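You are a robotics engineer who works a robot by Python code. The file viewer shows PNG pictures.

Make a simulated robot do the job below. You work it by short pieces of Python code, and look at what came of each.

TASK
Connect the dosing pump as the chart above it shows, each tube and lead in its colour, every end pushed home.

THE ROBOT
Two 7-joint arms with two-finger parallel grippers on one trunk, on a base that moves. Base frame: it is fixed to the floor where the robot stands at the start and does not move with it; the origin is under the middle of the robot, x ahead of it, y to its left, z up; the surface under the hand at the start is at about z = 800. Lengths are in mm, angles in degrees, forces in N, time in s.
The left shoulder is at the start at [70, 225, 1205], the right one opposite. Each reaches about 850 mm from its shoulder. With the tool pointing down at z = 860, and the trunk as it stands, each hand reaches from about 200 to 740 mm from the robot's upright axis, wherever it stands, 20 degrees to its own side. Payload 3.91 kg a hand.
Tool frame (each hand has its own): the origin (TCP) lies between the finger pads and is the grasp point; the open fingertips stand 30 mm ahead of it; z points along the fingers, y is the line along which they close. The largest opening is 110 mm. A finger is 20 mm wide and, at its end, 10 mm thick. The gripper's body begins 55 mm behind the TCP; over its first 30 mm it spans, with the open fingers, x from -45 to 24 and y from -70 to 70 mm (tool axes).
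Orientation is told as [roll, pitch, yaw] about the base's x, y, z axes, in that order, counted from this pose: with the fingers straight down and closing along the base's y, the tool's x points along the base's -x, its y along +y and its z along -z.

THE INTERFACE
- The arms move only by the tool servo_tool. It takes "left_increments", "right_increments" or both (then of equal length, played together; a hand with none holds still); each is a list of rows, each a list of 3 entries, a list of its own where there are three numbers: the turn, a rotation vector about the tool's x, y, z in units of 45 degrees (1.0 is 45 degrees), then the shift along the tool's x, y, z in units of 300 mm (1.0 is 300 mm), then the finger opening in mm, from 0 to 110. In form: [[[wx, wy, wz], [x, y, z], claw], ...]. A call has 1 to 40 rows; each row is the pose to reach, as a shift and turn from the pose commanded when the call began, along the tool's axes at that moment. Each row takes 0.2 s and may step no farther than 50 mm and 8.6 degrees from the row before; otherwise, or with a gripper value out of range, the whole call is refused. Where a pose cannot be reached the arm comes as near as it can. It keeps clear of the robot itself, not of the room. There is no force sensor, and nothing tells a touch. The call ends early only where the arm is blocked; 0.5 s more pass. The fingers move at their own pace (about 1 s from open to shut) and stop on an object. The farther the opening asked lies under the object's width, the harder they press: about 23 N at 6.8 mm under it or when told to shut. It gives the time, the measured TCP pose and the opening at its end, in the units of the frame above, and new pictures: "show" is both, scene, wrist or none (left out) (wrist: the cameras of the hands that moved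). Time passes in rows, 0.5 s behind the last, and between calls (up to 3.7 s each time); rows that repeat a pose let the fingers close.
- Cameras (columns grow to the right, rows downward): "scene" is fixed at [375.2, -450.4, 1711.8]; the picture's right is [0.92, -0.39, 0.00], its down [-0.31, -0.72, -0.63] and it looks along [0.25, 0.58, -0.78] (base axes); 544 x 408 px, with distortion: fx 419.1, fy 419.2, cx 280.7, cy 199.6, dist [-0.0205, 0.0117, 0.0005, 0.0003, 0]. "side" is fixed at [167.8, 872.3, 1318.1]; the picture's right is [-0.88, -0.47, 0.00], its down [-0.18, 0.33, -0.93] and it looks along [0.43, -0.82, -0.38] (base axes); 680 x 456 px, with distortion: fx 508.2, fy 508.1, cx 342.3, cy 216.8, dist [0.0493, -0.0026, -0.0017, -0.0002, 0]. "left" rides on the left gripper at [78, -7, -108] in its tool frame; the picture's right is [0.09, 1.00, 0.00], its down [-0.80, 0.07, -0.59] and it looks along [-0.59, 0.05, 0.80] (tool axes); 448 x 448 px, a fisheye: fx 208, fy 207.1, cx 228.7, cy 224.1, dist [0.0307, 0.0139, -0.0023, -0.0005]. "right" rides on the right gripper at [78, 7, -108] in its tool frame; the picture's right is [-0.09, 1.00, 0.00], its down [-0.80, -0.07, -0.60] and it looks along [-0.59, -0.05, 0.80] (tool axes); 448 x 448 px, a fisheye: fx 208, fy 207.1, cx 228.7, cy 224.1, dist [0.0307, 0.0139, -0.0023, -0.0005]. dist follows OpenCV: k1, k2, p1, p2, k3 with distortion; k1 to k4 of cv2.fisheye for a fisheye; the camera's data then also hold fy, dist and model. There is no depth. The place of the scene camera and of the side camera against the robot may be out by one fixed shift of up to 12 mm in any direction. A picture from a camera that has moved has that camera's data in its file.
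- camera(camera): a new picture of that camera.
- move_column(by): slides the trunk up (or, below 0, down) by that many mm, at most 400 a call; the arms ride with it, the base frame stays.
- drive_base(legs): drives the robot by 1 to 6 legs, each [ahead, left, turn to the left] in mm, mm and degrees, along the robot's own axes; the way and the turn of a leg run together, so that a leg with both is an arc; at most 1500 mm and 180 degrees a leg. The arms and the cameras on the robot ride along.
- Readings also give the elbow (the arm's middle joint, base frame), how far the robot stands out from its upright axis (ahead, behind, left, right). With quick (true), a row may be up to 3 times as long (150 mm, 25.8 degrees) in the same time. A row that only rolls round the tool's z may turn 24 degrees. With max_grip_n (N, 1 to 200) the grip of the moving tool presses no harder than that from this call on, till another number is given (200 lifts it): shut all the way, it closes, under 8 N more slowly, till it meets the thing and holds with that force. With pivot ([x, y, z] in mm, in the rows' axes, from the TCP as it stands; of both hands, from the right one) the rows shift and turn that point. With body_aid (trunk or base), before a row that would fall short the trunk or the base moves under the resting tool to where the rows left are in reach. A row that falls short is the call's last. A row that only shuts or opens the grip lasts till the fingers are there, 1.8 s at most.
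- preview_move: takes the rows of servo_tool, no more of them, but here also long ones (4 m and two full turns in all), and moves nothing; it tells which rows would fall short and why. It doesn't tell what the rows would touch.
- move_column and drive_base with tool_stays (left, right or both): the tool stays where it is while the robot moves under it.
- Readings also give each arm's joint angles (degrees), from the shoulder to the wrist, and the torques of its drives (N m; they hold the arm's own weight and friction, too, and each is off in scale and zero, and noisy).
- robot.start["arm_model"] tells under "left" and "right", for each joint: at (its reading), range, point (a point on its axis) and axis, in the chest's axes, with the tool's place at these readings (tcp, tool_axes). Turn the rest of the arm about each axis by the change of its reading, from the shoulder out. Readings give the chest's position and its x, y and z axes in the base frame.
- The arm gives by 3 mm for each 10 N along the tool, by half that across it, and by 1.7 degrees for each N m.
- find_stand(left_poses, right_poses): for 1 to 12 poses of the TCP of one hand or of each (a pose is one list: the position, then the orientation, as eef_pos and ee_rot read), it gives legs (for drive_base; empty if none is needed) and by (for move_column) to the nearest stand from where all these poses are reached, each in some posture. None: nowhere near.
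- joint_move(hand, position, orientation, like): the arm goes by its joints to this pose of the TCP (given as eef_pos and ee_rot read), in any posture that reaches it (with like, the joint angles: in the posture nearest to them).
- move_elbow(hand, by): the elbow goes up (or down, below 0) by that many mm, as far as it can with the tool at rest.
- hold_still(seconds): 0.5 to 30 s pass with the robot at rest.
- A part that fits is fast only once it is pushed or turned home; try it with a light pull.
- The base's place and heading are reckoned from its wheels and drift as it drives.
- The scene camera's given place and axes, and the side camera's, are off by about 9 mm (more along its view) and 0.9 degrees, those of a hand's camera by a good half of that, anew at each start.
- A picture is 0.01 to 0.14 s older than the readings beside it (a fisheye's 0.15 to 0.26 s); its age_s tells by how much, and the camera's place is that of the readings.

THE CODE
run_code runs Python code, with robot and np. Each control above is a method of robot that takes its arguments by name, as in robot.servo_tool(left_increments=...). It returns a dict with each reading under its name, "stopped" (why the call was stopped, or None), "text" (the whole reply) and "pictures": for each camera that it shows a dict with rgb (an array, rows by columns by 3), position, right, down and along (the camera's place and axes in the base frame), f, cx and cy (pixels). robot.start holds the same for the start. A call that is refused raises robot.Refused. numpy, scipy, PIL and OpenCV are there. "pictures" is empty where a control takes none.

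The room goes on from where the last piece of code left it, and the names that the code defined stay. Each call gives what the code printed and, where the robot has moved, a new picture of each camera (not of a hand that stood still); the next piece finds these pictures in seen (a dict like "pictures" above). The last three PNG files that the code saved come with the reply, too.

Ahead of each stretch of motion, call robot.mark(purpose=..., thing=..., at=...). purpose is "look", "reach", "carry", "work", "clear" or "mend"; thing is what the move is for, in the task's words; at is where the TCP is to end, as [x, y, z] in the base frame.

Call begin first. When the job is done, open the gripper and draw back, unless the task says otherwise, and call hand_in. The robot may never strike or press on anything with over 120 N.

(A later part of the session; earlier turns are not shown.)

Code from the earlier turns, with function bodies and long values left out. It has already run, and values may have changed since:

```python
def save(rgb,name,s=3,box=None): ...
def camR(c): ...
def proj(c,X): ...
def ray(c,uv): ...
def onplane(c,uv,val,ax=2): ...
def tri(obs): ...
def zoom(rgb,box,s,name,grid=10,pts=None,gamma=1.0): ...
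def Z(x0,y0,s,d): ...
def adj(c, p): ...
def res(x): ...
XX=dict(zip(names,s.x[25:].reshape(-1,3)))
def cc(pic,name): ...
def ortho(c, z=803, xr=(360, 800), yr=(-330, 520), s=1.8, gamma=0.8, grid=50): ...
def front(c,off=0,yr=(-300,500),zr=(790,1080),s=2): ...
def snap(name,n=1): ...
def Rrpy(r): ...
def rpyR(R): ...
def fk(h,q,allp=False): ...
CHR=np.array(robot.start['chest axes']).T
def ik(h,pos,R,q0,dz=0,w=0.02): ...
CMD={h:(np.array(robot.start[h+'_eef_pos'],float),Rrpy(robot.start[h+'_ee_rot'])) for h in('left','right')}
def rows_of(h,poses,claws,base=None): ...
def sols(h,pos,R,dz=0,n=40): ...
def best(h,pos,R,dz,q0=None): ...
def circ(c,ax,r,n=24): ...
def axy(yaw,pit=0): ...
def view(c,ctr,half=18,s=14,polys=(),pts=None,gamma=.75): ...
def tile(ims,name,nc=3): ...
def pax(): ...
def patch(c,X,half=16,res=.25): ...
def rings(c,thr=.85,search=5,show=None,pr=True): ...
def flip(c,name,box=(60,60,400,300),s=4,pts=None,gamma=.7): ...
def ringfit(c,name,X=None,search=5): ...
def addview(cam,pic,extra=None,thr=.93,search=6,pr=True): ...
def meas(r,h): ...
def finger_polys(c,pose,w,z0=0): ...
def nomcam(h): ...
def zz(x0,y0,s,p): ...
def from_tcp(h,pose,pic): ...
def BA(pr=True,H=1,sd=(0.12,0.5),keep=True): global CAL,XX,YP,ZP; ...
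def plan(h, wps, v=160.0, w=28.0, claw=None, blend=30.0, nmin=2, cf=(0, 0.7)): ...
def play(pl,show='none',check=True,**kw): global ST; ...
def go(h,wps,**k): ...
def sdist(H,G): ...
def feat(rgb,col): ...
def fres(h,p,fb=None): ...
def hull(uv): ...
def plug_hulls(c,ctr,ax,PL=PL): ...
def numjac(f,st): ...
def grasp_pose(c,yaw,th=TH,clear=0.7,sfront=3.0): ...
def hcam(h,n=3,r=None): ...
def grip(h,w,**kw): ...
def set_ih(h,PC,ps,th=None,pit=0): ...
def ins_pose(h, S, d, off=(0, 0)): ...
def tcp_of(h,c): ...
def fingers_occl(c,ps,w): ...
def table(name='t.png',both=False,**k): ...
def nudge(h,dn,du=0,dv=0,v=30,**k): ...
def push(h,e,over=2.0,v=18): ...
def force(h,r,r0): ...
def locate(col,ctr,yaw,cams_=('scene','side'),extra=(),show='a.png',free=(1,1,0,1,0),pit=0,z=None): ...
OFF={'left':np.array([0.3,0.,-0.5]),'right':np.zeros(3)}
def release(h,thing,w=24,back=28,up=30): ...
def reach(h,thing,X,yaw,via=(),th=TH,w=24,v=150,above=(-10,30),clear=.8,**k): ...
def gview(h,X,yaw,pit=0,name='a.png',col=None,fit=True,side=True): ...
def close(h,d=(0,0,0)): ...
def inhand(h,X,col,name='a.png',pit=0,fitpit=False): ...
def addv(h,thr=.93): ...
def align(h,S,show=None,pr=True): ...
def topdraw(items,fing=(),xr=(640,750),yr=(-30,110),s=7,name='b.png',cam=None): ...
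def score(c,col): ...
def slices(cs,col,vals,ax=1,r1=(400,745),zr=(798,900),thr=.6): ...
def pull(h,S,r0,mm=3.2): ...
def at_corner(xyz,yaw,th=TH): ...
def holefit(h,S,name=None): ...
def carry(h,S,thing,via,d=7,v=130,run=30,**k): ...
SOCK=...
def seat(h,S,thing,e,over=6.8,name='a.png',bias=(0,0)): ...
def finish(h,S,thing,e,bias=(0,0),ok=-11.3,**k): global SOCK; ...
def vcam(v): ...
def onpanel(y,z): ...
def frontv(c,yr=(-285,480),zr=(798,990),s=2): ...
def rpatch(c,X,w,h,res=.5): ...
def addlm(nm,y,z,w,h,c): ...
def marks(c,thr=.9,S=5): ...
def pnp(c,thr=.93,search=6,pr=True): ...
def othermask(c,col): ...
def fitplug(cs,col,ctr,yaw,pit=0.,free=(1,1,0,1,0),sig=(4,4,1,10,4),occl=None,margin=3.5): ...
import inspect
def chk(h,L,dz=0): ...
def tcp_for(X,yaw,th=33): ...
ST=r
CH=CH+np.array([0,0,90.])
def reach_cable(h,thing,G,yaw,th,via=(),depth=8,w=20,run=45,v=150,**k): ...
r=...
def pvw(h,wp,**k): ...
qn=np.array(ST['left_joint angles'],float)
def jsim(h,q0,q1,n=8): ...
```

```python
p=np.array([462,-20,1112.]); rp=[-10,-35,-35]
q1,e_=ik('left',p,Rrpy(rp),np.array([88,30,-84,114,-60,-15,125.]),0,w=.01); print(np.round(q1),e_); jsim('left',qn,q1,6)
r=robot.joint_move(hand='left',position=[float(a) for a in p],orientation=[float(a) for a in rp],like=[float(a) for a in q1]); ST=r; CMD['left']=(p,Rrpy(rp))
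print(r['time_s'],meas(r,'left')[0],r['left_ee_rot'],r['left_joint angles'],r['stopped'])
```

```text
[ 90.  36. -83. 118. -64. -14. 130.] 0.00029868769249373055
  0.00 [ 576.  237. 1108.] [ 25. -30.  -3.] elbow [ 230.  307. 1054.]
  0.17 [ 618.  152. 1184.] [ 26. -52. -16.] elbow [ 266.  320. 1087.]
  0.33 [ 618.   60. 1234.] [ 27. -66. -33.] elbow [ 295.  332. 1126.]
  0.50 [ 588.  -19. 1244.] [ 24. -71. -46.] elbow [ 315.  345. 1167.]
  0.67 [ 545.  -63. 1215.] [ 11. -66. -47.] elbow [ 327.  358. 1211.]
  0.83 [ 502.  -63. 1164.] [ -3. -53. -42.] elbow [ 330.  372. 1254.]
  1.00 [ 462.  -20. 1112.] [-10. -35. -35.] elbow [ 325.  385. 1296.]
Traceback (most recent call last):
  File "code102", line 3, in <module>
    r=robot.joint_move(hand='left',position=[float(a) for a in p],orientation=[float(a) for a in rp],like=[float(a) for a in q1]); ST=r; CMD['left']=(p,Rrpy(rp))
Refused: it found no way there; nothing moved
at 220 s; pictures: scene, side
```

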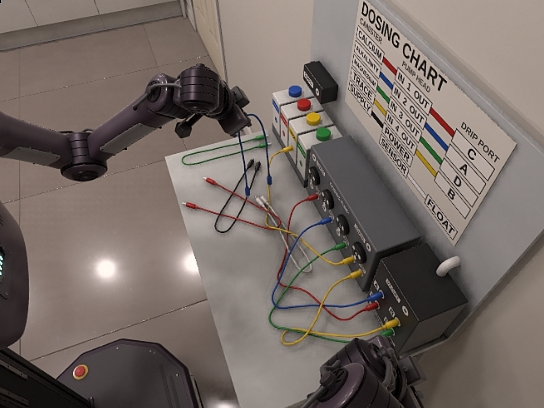

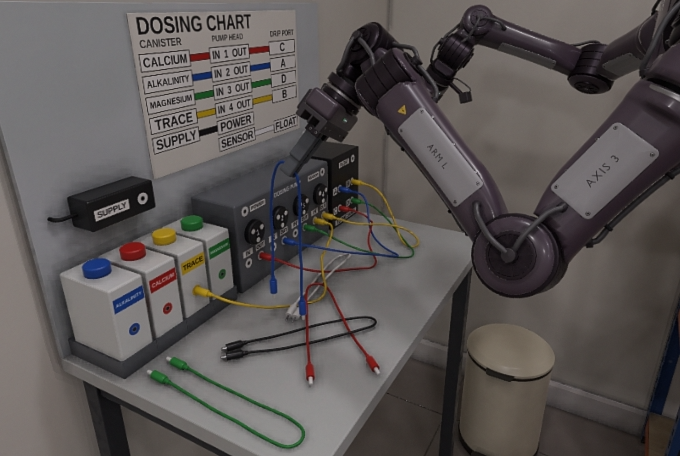

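```python
done=False
for p,rp,g in [((500,60,1115),[-10,-40,-35],[75,45,-70,116,-60,-12,112]),((530,110,1118),[-8,-45,-30],[68,55,-62,116,-55,-12,103]),((560,160,1120),[-5,-50,-25],[62,58,-56,114,-55,-15,100])]:
    p=np.array(p,float); q1,e_=ik('left',p,Rrpy(rp),np.array(g,float),0,w=.01); print(p,np.round(q1),e_); jsim('left',qn,q1,4)
    try:
        r=robot.joint_move(hand='left',position=[float(a) for a in p],orientation=[float(a) for a in rp],like=[float(a) for a in q1]); ST=r; CMD['left']=(p,Rrpy(rp))
        print(r['time_s'],meas(r,'left')[0],r['left_ee_rot'],r['left_joint angles'],r['stopped']); break
    except robot.Refused as ex: print('refused',ex)
```

```text
[ 500.   60. 1115.] [ 76.  51. -69. 118. -63. -13. 112.] 0.00016198872906062714
  0.00 [ 576.  237. 1108.] [ 25. -30.  -3.] elbow [ 230.  307. 1054.]
  0.25 [ 628.  152. 1195.] [ 32. -56. -26.] elbow [ 265.  345. 1100.]
  0.50 [ 617.   65. 1219.] [ 35. -65. -50.] elbow [ 284.  381. 1152.]
  0.75 [ 568.   28. 1178.] [ 14. -60. -49.] elbow [ 285.  415. 1205.]
  1.00 [ 500.   60. 1115.] [-10. -40. -35.] elbow [ 270.  446. 1253.]
refused it found no way there; nothing moved
[ 530.  110. 1118.] [ 69.  58. -62. 118. -58. -16. 106.] 0.00024208552387959117
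  0.00 [ 576.  237. 1108.] [ 25. -30.  -3.] elbow [ 230.  307. 1054.]
  0.25 [ 628.  178. 1184.] [ 32. -55. -23.] elbow [ 256.  354. 1097.]
  0.50 [ 628.  113. 1207.] [ 36. -64. -45.] elbow [ 267.  397. 1146.]
  0.75 [ 592.   85. 1174.] [ 17. -61. -45.] elbow [ 260.  436. 1195.]
  1.00 [ 530.  110. 1118.] [ -8. -45. -30.] elbow [ 237.  470. 1240.]
refused it found no way there; nothing moved
[ 560.  160. 1120.] [ 61.  63. -56. 117. -52. -20. 101.] 0.0003194416712770965
  0.00 [ 576.  237. 1108.] [ 25. -30.  -3.] elbow [ 230.  307. 1054.]
  0.25 [ 627.  202. 1171.] [ 32. -53. -20.] elbow [ 248.  360. 1093.]
  0.50 [ 636.  159. 1193.] [ 35. -63. -39.] elbow [ 250.  409. 1138.]
  0.75 [ 612.  140. 1168.] [ 20. -62. -39.] elbow [ 237.  450. 1186.]
  1.00 [ 560.  160. 1120.] [ -5. -50. -25.] elbow [ 208.  484. 1230.]
refused it found no way there; nothing moved
at 220 s; pictures: scene, side
```

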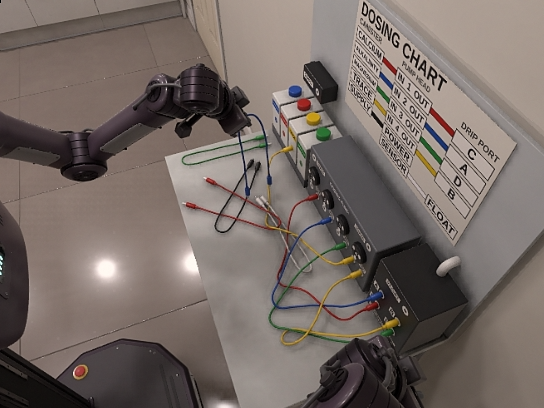

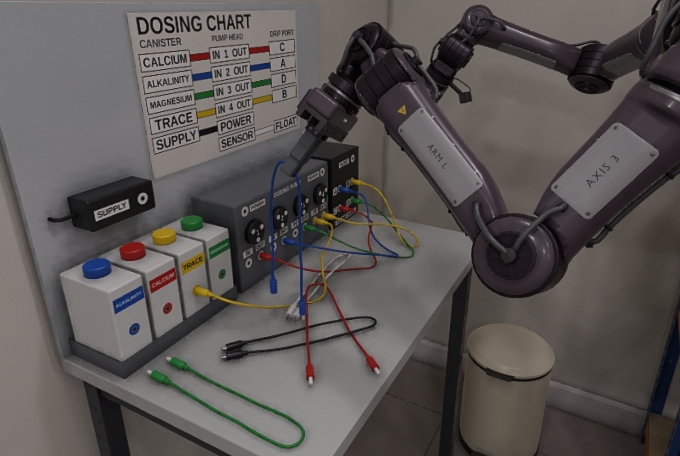

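```python
for p,rp in [((590,200,1135),[10,-62,-10]),((590,170,1135),[10,-68,-20]),((580,130,1135),[5,-70,-20]),((560,100,1135),[10,-72,-25]),((600,200,1135),[15,-65,-20])]:
    print(p,rp,pvw('left',[(np.array(p,float),Rrpy(rp))]))
    S_=sols('left',np.array(p,float),Rrpy(rp),0,n=50); S_.sort(key=lambda a:a[2][2]); last=-1e9
    for mg,q,el in S_:
        if el[2]-last>25 and el[2]<1320: print('   ',int(mg),np.round(q).astype(int).tolist(),np.round(el)); last=el[2]
```

```text
(590, 200, 1135) [10, -62, -10] every row is in reach
    22 [11, 0, -11, 121, 26, -68, -23] [ 144.  220. 1003.]
    0 [13, -23, -3, 120, 42, -62, -59] [ 150.  107. 1030.]
    23 [21, 36, -18, 121, -31, -67, 63] [ 176.  398. 1073.]
    23 [26, 43, -23, 121, -37, -65, 75] [ 187.  422. 1100.]
    23 [36, 50, -33, 120, -42, -62, 89] [ 201.  449. 1141.]
    23 [45, 55, -44, 120, -43, -60, 98] [ 210.  463. 1174.]
    23 [65, 60, -67, 120, -43, -56, 111] [ 223.  477. 1233.]
    23 [88, 61, -91, 120, -42, -52, 121] [ 233.  478. 1288.]
    23 [100, 59, -105, 120, -40, -50, 126] [ 238.  474. 1318.]
(590, 170, 1135) [10, -68, -20] every row is in reach
    21 [6, 0, -1, 122, -14, -59, 5] [123. 223. 999.]
    22 [11, 24, -11, 122, -21, -56, 36] [ 142.  343. 1027.]
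    22 [15, 35, -17, 122, -21, -54, 49] [ 155.  393. 1060.]
    22 [19, 42, -23, 122, -21, -53, 57] [ 163.  420. 1085.]
    22 [25, 48, -29, 122, -21, -52, 65] [ 172.  442. 1114.]
    22 [33, 55, -39, 122, -20, -51, 73] [ 183.  463. 1149.]
    22 [57, 63, -66, 122, -18, -49, 87] [ 202.  485. 1218.]
    22 [73, 65, -84, 122, -16, -48, 94] [ 211.  488. 1255.]
    21 [99, 63, -112, 122, -13, -46, 104] [ 224.  483. 1311.]
(580, 130, 1135) [5, -70, -20] every row is in reach
    21 [5, -2, -4, 123, -17, -57, 8] [114. 214. 997.]
    21 [10, 22, -14, 123, -19, -54, 35] [ 140.  334. 1023.]
    21 [16, 34, -22, 123, -18, -52, 48] [ 157.  386. 1056.]
    21 [21, 41, -28, 123, -17, -51, 56] [ 169.  417. 1085.]
    21 [26, 47, -35, 123, -16, -50, 63] [ 180.  438. 1112.]
    21 [35, 53, -45, 123, -15, -49, 71] [ 192.  457. 1146.]
    21 [47, 58, -58, 123, -13, -48, 78] [ 204.  471. 1184.]
    21 [58, 61, -70, 123, -12, -48, 84] [ 213.  477. 1213.]
    20 [71, 62, -84, 123, -10, -47, 90] [ 222.  480. 1245.]
    20 [83, 62, -97, 123, -9, -47, 95] [ 229.  480. 1272.]
(560, 100, 1135) [10, -72, -25] every row is in reach
    18 [0, -2, -14, 126, -1, -54, -5] [ 90. 210. 995.]
    18 [9, 23, -24, 126, -1, -54, 24] [ 132.  337. 1022.]
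    18 [16, 35, -32, 126, -1, -54, 38] [ 156.  390. 1058.]
    18 [23, 43, -40, 126, -1, -54, 48] [ 175.  420. 1091.]
    18 [49, 56, -66, 126, -1, -54, 70] [ 214.  463. 1180.]
    18 [66, 58, -83, 126, -1, -54, 79] [ 231.  470. 1224.]
    18 [81, 58, -99, 126, -1, -54, 88] [ 244.  469. 1265.]
    18 [99, 55, -117, 126, -1, -54, 99] [ 257.  460. 1315.]
(600, 200, 1135) [15, -65, -20] every row is in reach
    22 [9, 0, -1, 120, -4, -63, -4] [ 135.  224. 1001.]
    23 [13, 25, -10, 120, -21, -61, 36] [ 152.  350. 1034.]
    24 [17, 36, -15, 120, -25, -59, 51] [ 162.  396. 1065.]
    24 [30, 52, -31, 120, -27, -55, 72] [ 182.  454. 1135.]
    24 [41, 59, -45, 120, -27, -53, 82] [ 193.  474. 1178.]
    24 [64, 64, -70, 120, -26, -50, 95] [ 206.  487. 1236.]
    24 [86, 65, -95, 120, -25, -49, 104] [ 216.  488. 1283.]
at 220 s; pictures: scene, side
```

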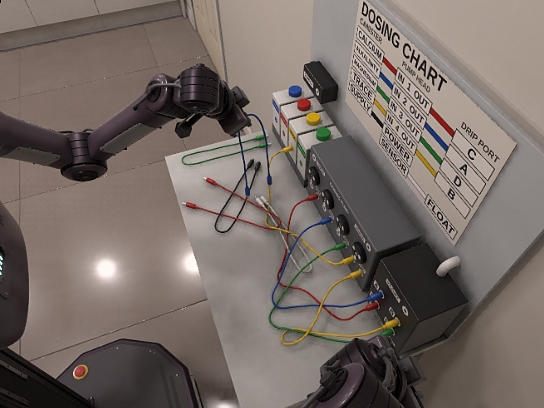

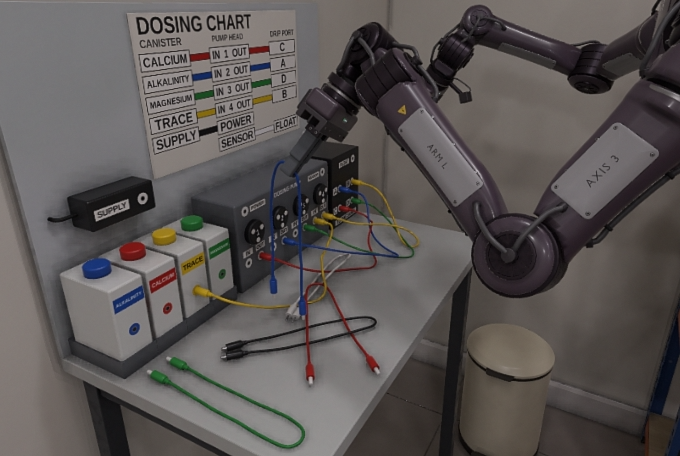

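```python
r=go('left',[(np.array([585,175,1128.]),Rrpy([12,-62,-14]))],v=110)
print(r['left_elbow'])
if r['left_elbow'][1]>245:
    r=robot.move_elbow(hand='left',by=float(1275-r['left_elbow'][2])); ST=r
    print(r['time_s'],r['left_elbow'],r['left_joint angles'],meas(r,'left')[0]-CMD['left'][0],r['stopped'])
```

```text
left t 222.1 at [ 583.3  174.6 1127.8] err [-1.7 -0.4 -0.2] rot err [0.16 0.06 0.06] w 3.7 q [16, 30, -19, 123, -15, -68, 42]
[158.8, 371.9, 1048.5]
224.8 [239.7, 472.9, 1278.7] [83.9, 58.8, -88.8, 121.5, -41.2, -55.3, 118.6] [-1.3 -0.1 -0.3] None
at 225 s; pictures: scene, left, side
```

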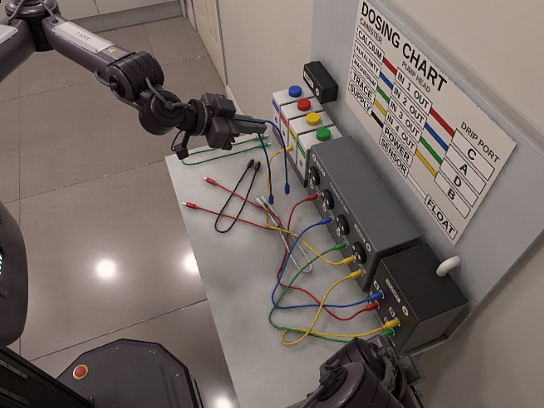

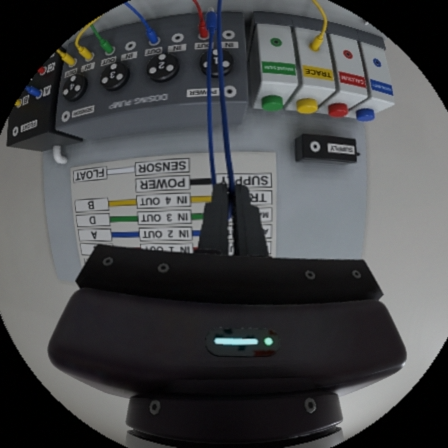

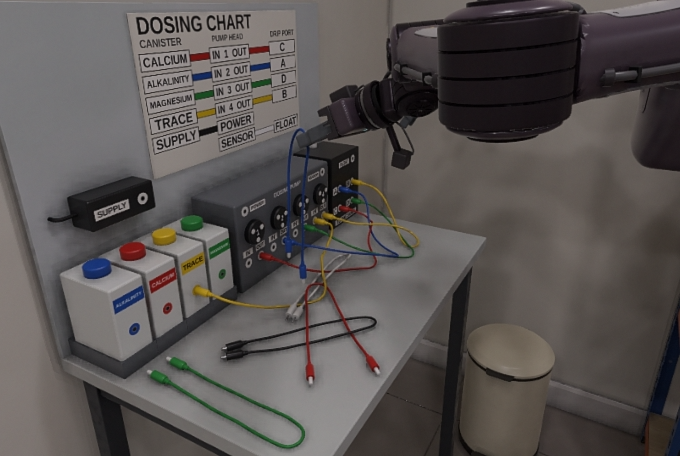

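```python
c,ps,pic=hcam('left',6); c=pnp(c); SUPV=[c]
print(SOCK,rings(c,pr=False).keys()); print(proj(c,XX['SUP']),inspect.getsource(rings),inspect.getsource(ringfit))
view(c,XX['SUP'],half=25,s=14,pts=proj(c,XX['SUP'])).save('a.png')
wp=[((500,40,1108),Rrpy([0,-42,-30])),((434,-108,1094),Rrpy([-8,-32,-35])),((430,-50,1042),Rrpy([-8,-30,-30])),((428,60,972),Rrpy([-6,-27,-20])),((427,130,895),Rrpy([-3,-22,-8])),((428,162,833),Rrpy([0,-15,0]))]
print(pvw('left',wp,v=140,blend=45))
```

```text
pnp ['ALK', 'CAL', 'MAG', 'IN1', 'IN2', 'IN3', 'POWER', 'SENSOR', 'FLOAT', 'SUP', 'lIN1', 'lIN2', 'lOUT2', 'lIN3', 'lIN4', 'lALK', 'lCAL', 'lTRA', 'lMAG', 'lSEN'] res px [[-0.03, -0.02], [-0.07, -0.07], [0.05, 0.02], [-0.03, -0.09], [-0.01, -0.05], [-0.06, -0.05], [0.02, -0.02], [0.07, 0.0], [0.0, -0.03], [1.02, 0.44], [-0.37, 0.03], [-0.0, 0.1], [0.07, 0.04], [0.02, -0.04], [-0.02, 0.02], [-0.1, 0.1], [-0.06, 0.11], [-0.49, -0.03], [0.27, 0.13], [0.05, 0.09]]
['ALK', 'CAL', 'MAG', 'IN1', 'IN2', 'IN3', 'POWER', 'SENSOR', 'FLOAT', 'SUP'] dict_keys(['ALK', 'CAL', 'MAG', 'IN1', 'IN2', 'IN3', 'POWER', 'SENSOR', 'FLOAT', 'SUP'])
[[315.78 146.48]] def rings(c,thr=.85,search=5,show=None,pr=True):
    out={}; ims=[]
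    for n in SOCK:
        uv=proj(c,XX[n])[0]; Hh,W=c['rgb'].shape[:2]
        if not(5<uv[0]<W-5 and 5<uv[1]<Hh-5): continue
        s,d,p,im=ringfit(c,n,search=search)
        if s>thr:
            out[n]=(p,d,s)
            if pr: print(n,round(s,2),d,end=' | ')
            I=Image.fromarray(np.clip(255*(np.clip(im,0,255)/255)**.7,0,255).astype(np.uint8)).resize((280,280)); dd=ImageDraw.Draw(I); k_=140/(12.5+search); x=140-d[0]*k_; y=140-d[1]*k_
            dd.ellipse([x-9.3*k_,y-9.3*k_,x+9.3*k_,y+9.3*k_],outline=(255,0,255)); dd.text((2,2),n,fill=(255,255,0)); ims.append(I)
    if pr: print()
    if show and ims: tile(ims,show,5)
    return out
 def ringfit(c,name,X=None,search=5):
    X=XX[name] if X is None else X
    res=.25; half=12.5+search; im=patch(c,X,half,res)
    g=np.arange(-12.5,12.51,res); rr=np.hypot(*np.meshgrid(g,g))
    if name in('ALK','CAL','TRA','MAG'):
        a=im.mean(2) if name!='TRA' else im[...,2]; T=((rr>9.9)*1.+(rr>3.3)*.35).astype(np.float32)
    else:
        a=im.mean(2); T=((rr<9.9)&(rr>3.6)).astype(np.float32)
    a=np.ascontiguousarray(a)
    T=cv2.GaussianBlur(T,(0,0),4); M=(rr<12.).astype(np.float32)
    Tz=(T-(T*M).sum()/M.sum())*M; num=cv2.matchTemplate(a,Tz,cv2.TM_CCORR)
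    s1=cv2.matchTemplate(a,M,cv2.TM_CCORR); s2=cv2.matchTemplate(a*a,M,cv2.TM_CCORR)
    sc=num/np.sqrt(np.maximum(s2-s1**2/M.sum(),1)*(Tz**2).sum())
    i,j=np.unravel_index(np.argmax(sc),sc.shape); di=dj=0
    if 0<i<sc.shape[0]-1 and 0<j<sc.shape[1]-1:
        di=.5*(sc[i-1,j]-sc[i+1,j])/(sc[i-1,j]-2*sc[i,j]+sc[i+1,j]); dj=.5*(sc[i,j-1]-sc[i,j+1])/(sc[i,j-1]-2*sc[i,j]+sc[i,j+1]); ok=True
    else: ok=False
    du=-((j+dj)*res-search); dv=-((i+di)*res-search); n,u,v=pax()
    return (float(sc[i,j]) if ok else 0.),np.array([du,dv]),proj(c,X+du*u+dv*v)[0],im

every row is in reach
at 225 s; pictures: scene, side, a.png
```

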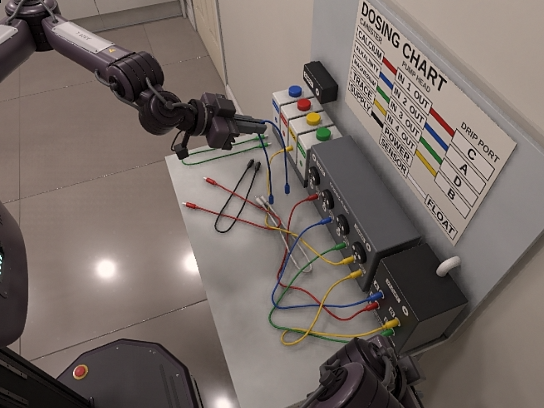

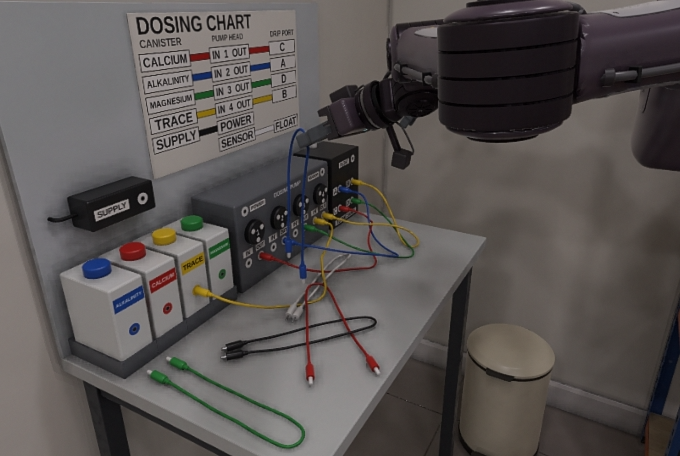

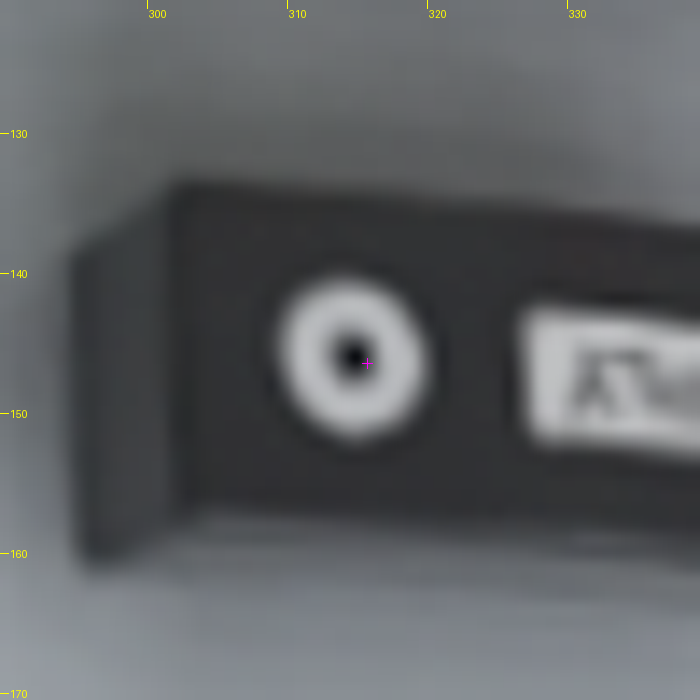

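```python
r=go('left',[(np.array([500,40,1112.]),Rrpy([0,-42,-30])),(np.array([434,-108,1100.]),Rrpy([-8,-32,-35]))],v=140,blend=45)
```

```text
left t 228.3 at [ 435.1 -108.8 1100. ] err [ 1.1 -0.8  0. ] rot err [-0.2   0.01  0.09] w 3.7 q [89, 16, -82, 110, -73, -21, 142]
at 228 s; pictures: scene, left, side
```

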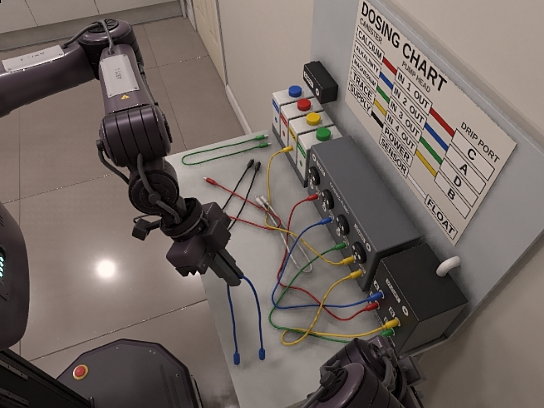

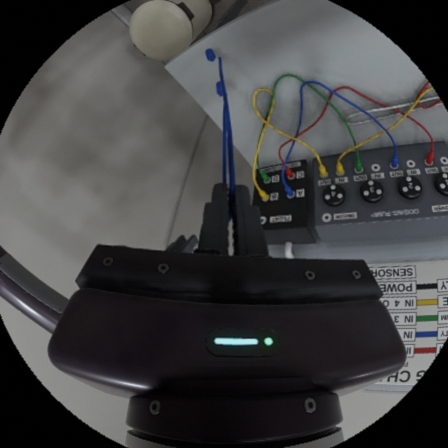

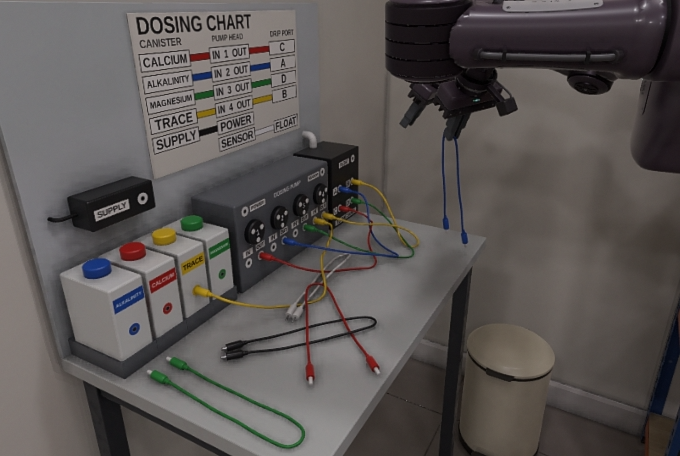

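```python
sc=cc(snap('scene',1)[0],'scene'); sd=cc(snap('side',1)[0],'side')
slices([sc,sd],'B',list(range(410,520,6)),ax=0,r1=(-200,-40),zr=(800,920),thr=.7)
tile([zoom(sc['rgb'],(180,230,360,408),5,None,gamma=.8),zoom(sd['rgb'],(340,110,520,340),4,None,gamma=.8)],'a.png',2)
```

```text
B {410: [], 416: [], 422: [], 428: [], 434: [(-117, 858), (-108, 883)], 440: [(-118, 832)], 446: [], 452: [], 458: [], 464: [], 470: [], 476: [(-149, 852)], 482: [(-149, 859)], 488: [], 494: [], 500: [], 506: [], 512: [], 518: []}
at 231 s; pictures: a.png
```

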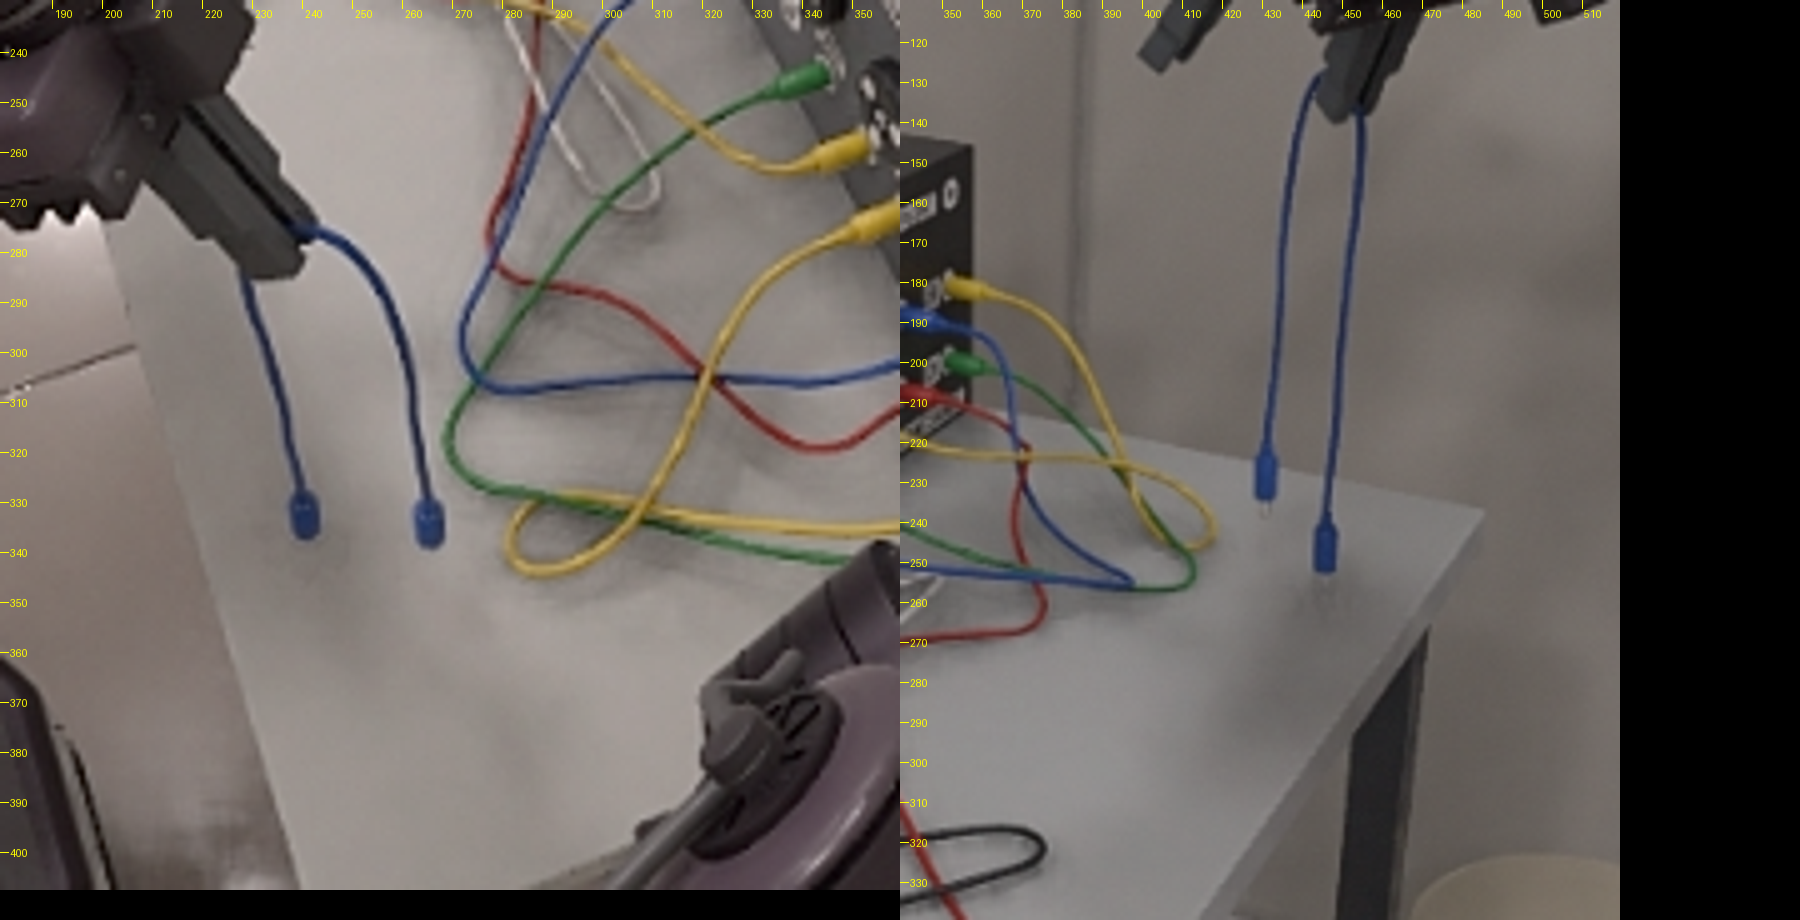

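```python
wp=[(np.array([428,-55,1048.]),Rrpy([-8,-30,-30])),(np.array([427,60,972.]),Rrpy([-6,-27,-20])),(np.array([427,128,895.]),Rrpy([-3,-22,-8])),(np.array([428,158,833.]),Rrpy([0,-15,0]))]
r=go('left',wp,v=120,blend=45)
table('t.png',xr=(380,780),both=True,s=1.5)
```

```text
left t 236.0 at [428.5 157.9 833.5] err [ 0.5 -0.1  0.5] rot err [0.1  0.2  0.23] w 3.7 q [65, 44, -100, 105, -57, -37, 142]
at 236 s; pictures: scene, left, side, t.png
```

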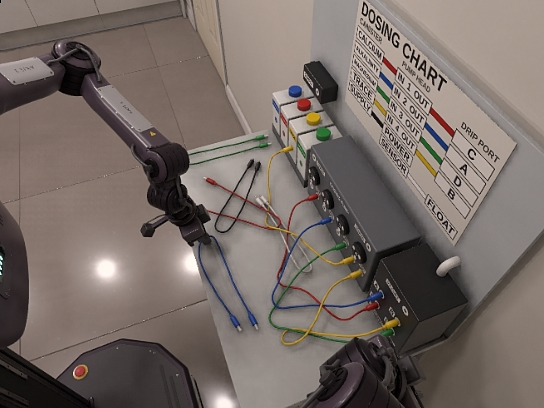

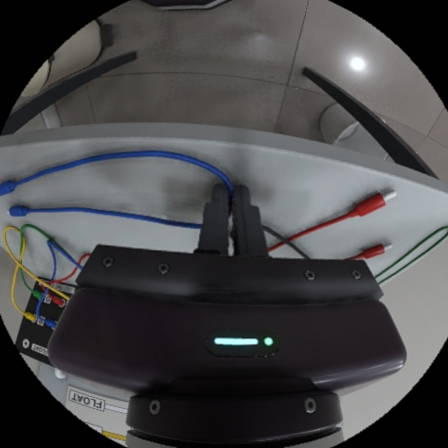

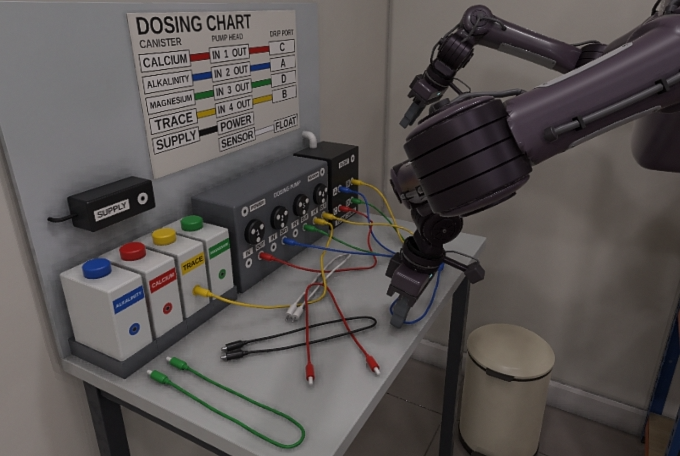

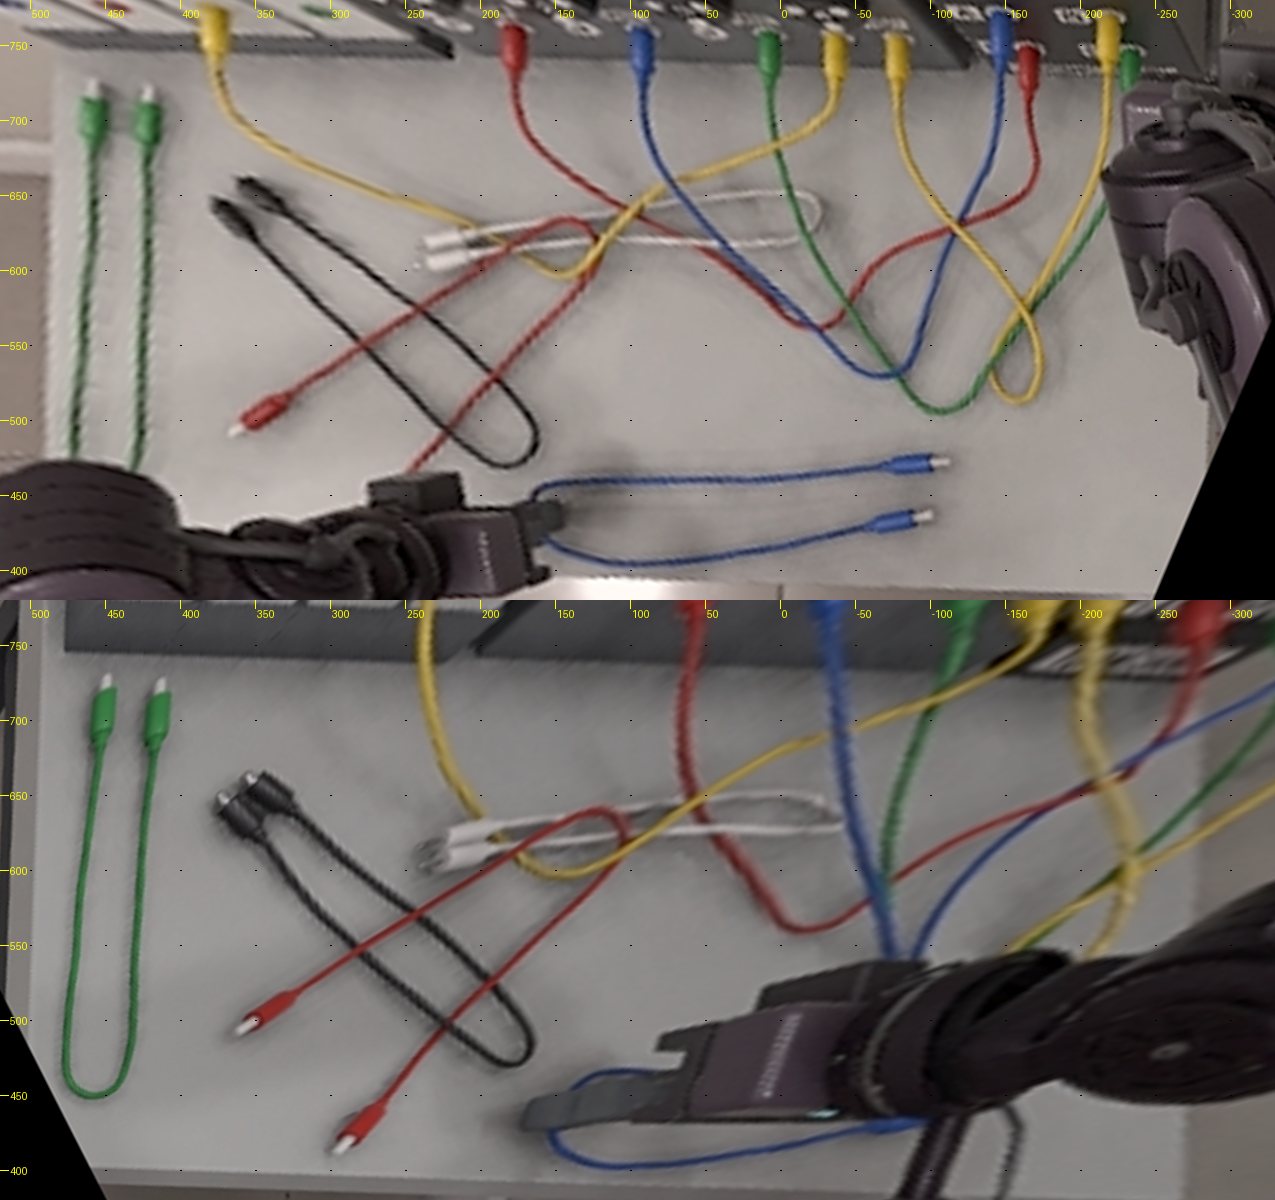

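```python
XG,yG,_=locate('G',(700,455),0,show=None); XG2,yG2,_=locate('G',(697,420),0,show=None)
XRb,yRb,_=locate('R',(505,343),122,show='a.png'); XRa,yRa,_=locate('R',(430,283),135,cams_=('side',),show=None)
for nm,X_,y_ in(('Rb',XRb,yRb),('Ra',XRa,yRa)):
    for th in(33,27):
        p,R=grasp_pose(X_,y_,th)
        for dz in(0,60,120):
            S_=sols('left',p,R,dz,n=25); print(nm,th,dz,[(int(a[0]),np.round(a[1]).astype(int).tolist()) for a in S_[:1]])
```

```text
plug [700.45 454.03 805.41] yaw -4.4 pitch 0.0 err 0.29
plug [697.44 418.28 805.41] yaw -4.1 pitch 0.0 err 0.30
plug [506.11 341.27 805.41] yaw 124.1 pitch 0.0 err 0.62
plug [430.85 280.57 805.41] yaw 136.1 pitch 0.0 err 0.60
Rb 33 0 [(7, [28, 16, -22, 62, -1, -107, 133])]
Rb 33 60 [(20, [41, 1, -23, 23, 60, -83, 79])]
Rb 33 120 [(16, [41, 6, -27, 18, 0, -80, 137])]
Rb 27 0 [(9, [24, 16, -16, 67, 1, -105, 129])]
Rb 27 60 [(26, [33, 6, -22, 39, 57, -88, 81])]
Rb 27 120 [(31, [33, 9, -21, 33, 4, -82, 130])]
Ra 33 0 [(4, [82, 14, -133, 61, -80, 17, -88])]
Ra 33 60 [(7, [17, 11, -19, 66, -6, -108, 154])]
Ra 33 120 [(22, [29, -1, -26, 32, 56, -89, 100])]
Ra 27 0 [(0, [13, 15, -20, 82, 12, -114, 137])]
Ra 27 60 [(10, [13, 10, -13, 72, -11, -105, 155])]
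Ra 27 120 [(22, [19, 6, -24, 52, 37, -93, 117])]
at 236 s; pictures: a.png
```

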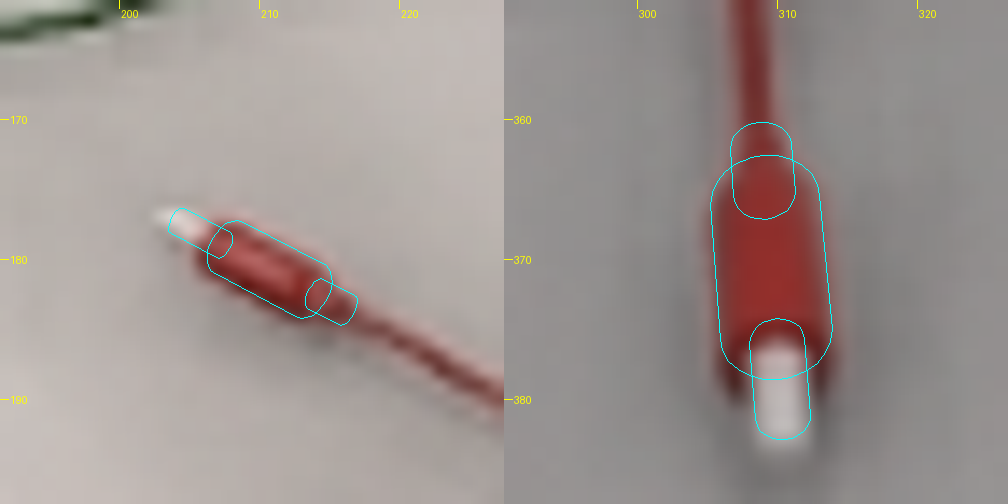

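```python
p,R=CMD['left']
r=go('left',[(p+[11,-4,-1],None)],v=40)
robot.mark(purpose='clear',thing='blue tube, laid on the front strip',at=[float(a) for a in p+[11,-4,70]])
r=grip('left',16)
p,R=CMD['left']
OFF['left']=np.array([.6,-.5,-.5])
r=reach('left','green tube, end for MAGNESIUM',XG,yG,via=[(p-R@[0,0,60],R),(np.array([590,370,915.]),Rrpy([0,-30,-4]))],w=24,v=170)
X2,y2,pv=gview('left',XG,yG,col='G')
```

```text
left t 236.8 at [438.5 154.3 833.2] err [-0.5  0.3  1.2] rot err [0.1  0.2  0.13] w 3.7 q [65, 43, -99, 103, -58, -36, 142]
left t 237.5 at [438.2 154.5 833.4] err [-0.8  0.5  1.4] rot err [0.19 0.2  0.15] w 15.7 q [65, 43, -99, 103, -58, -36, 142]
left t 242.8 at [684.  453.8 832.3] err [-0.17 -1.95  0.98] rot err [-0.08  0.01  0.27] w 23.5 q [65, 41, -97, 35, -27, 10, 89]
vis-cmd [ 0.28  0.16 -0.83] | tip over table 0.45 | plug centre ahead of tip 7.4, left -1.8, yaw diff -0.6 | moved [-0.88 -0.99  0.  ]
at 243 s; pictures: scene, left, side, a.png
```

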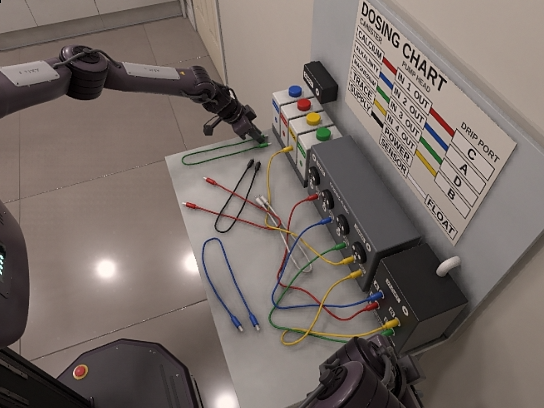

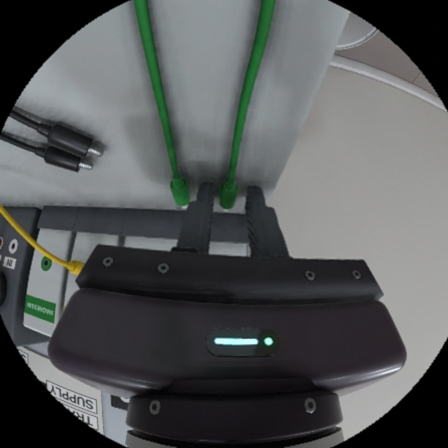

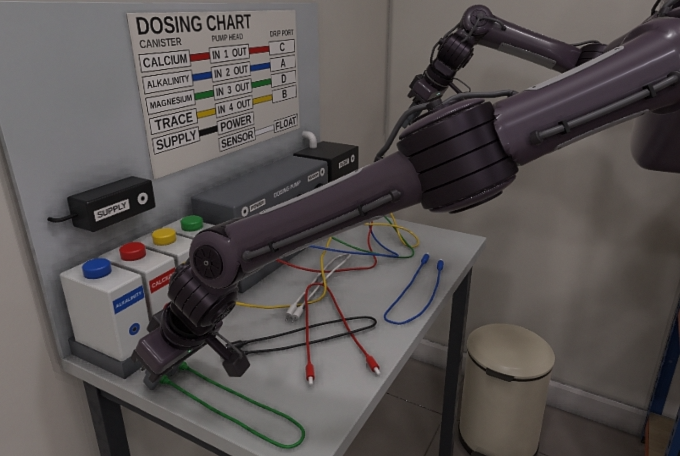

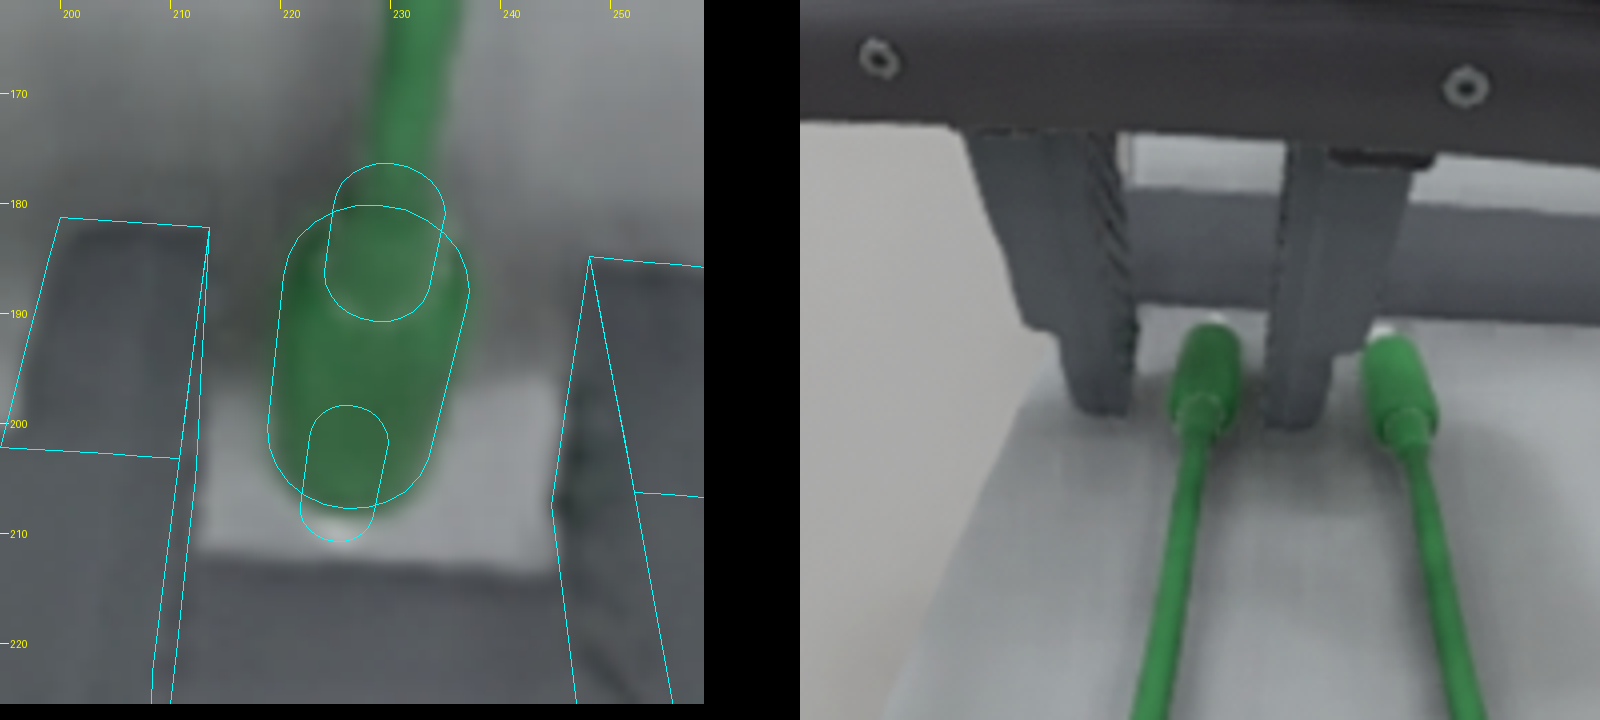

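```python
a=axy(y2); l=np.array([-a[1],a[0],0])
r=close('left',-l*1.5-a*.4)
inhand('left',X2,'G','b.png')
p=CMD['left'][0]
if 11<ST['left_width']<12.5:
    r=carry('left','MAG','green tube to the MAGNESIUM canister',[(p+[-12,-15,85],None),(np.array([665,300,932.]),None)],v=130,run=22)
    e=align('left','MAG','a.png'); ho=holefit('left','MAG')
```

```text
left t 243.5 at [684.3 453.4 832. ] err [ 0.65 -0.88  0.68] rot err [-0.08  0.01  0.27] w 11.6 q [65, 40, -97, 35, -27, 10, 89]
fit dz 0.07 pitch 0.0 err 0.53 vis-cmd [ 0.59 -0.07 -0.73]
in hand [ 0.72  0.   29.43] 32.86246858608217
left t 247.9 at [696.2 252.4 894.3] err [-0.23 -0.63 -0.15] rot err [ 0.01  0.26 -0.17] w 11.3 q [73, 36, -95, 63, -39, -17, 108]
tip: before panel 6.42 left -0.92 up -0.32 | yaw err -0.20 pitch -0.27 | vis-cmd [ 1.28 -1.28 -0.63]
hole offset left -0.06 up -0.55 r 3.13 rms 3.4 n 854
at 248 s; pictures: scene, left, side, b.png, a.png
```

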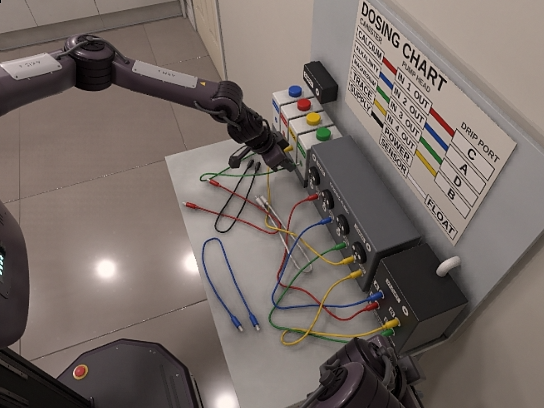

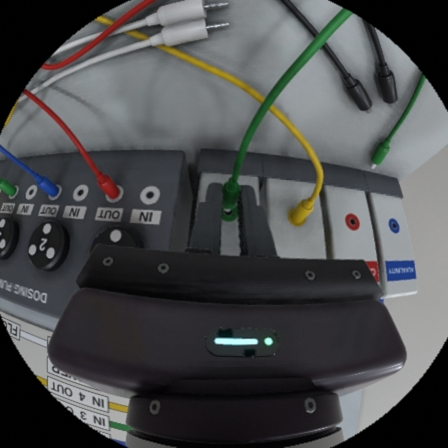

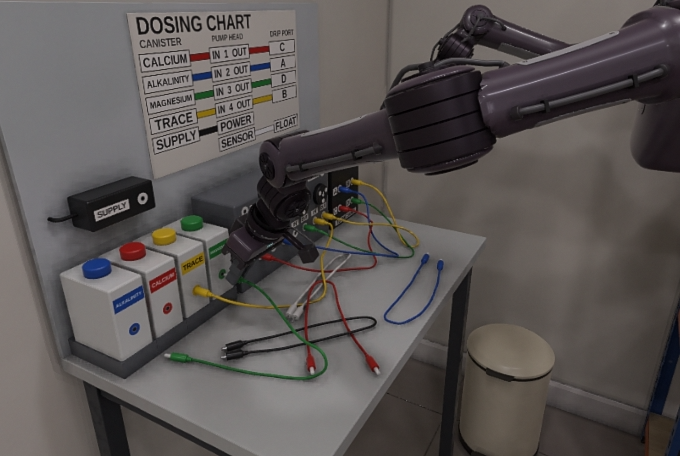

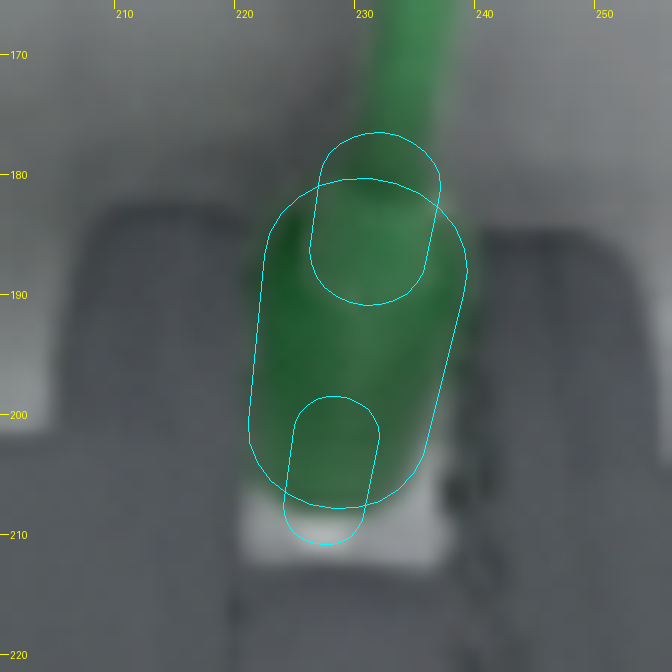

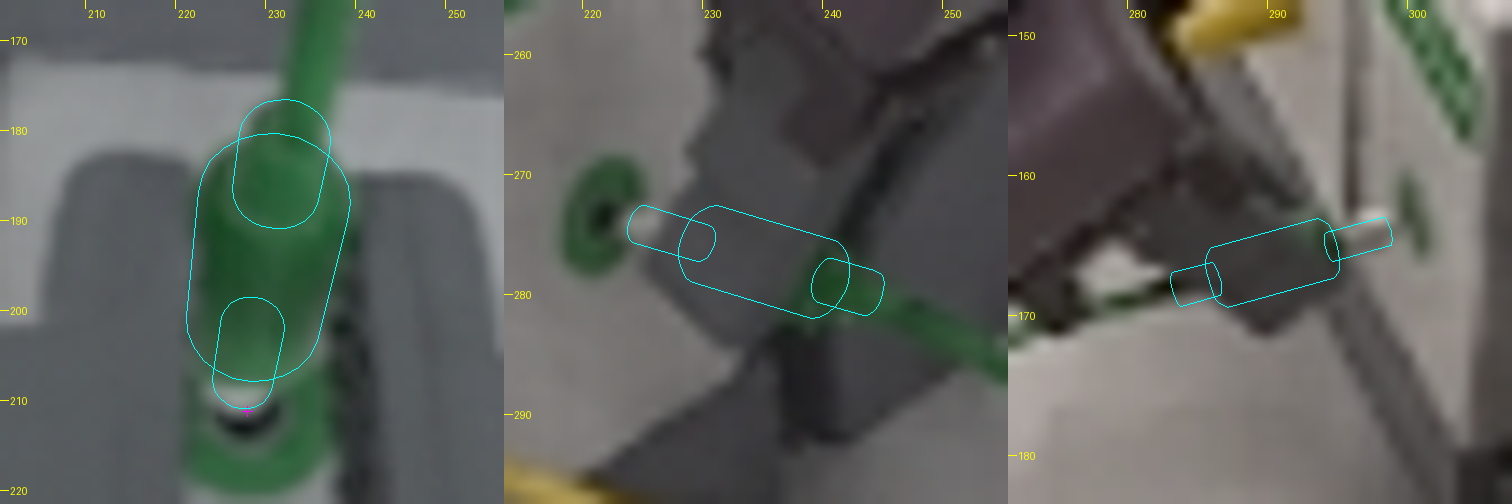

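```python
e1,r0=finish('left','MAG','green tube in the MAGNESIUM canister',e,bias=-ho*.4)
print(e1)
table('t.png',xr=(380,780),both=True,s=1.5)
```

```text
left t 249.8 at [715.7 252.5 893.3] err [-5.97 -0.61 -1.24] rot err [ 0.03  0.86 -0.27] w 11.3 q [73, 31, -95, 54, -40, -14, 105]
tip: before panel -12.03 left 0.28 up -1.12 | yaw err -0.31 pitch -0.89 | vis-cmd [-5.2  -0.72 -1.11]
push force [14.21  0.41 -5.63]
left t 250.8 at [715.3 252.5 892.9] err [ 3.33 -0.92 -1.64] rot err [-0.08  0.07 -0.22] w 11.3 q [73, 33, -94, 57, -39, -16, 106]
tip: before panel -11.99 left 0.32 up -1.02 | yaw err -0.21 pitch -0.19 | vis-cmd [ 4.14 -1.04 -1.48]
pulled by 9.7, give 2.9, force [-2.71 -0.08 -0.27] moved out 0.04
[-12.03   0.28  -1.12]
at 251 s; pictures: scene, left, side, a.png, t.png
```

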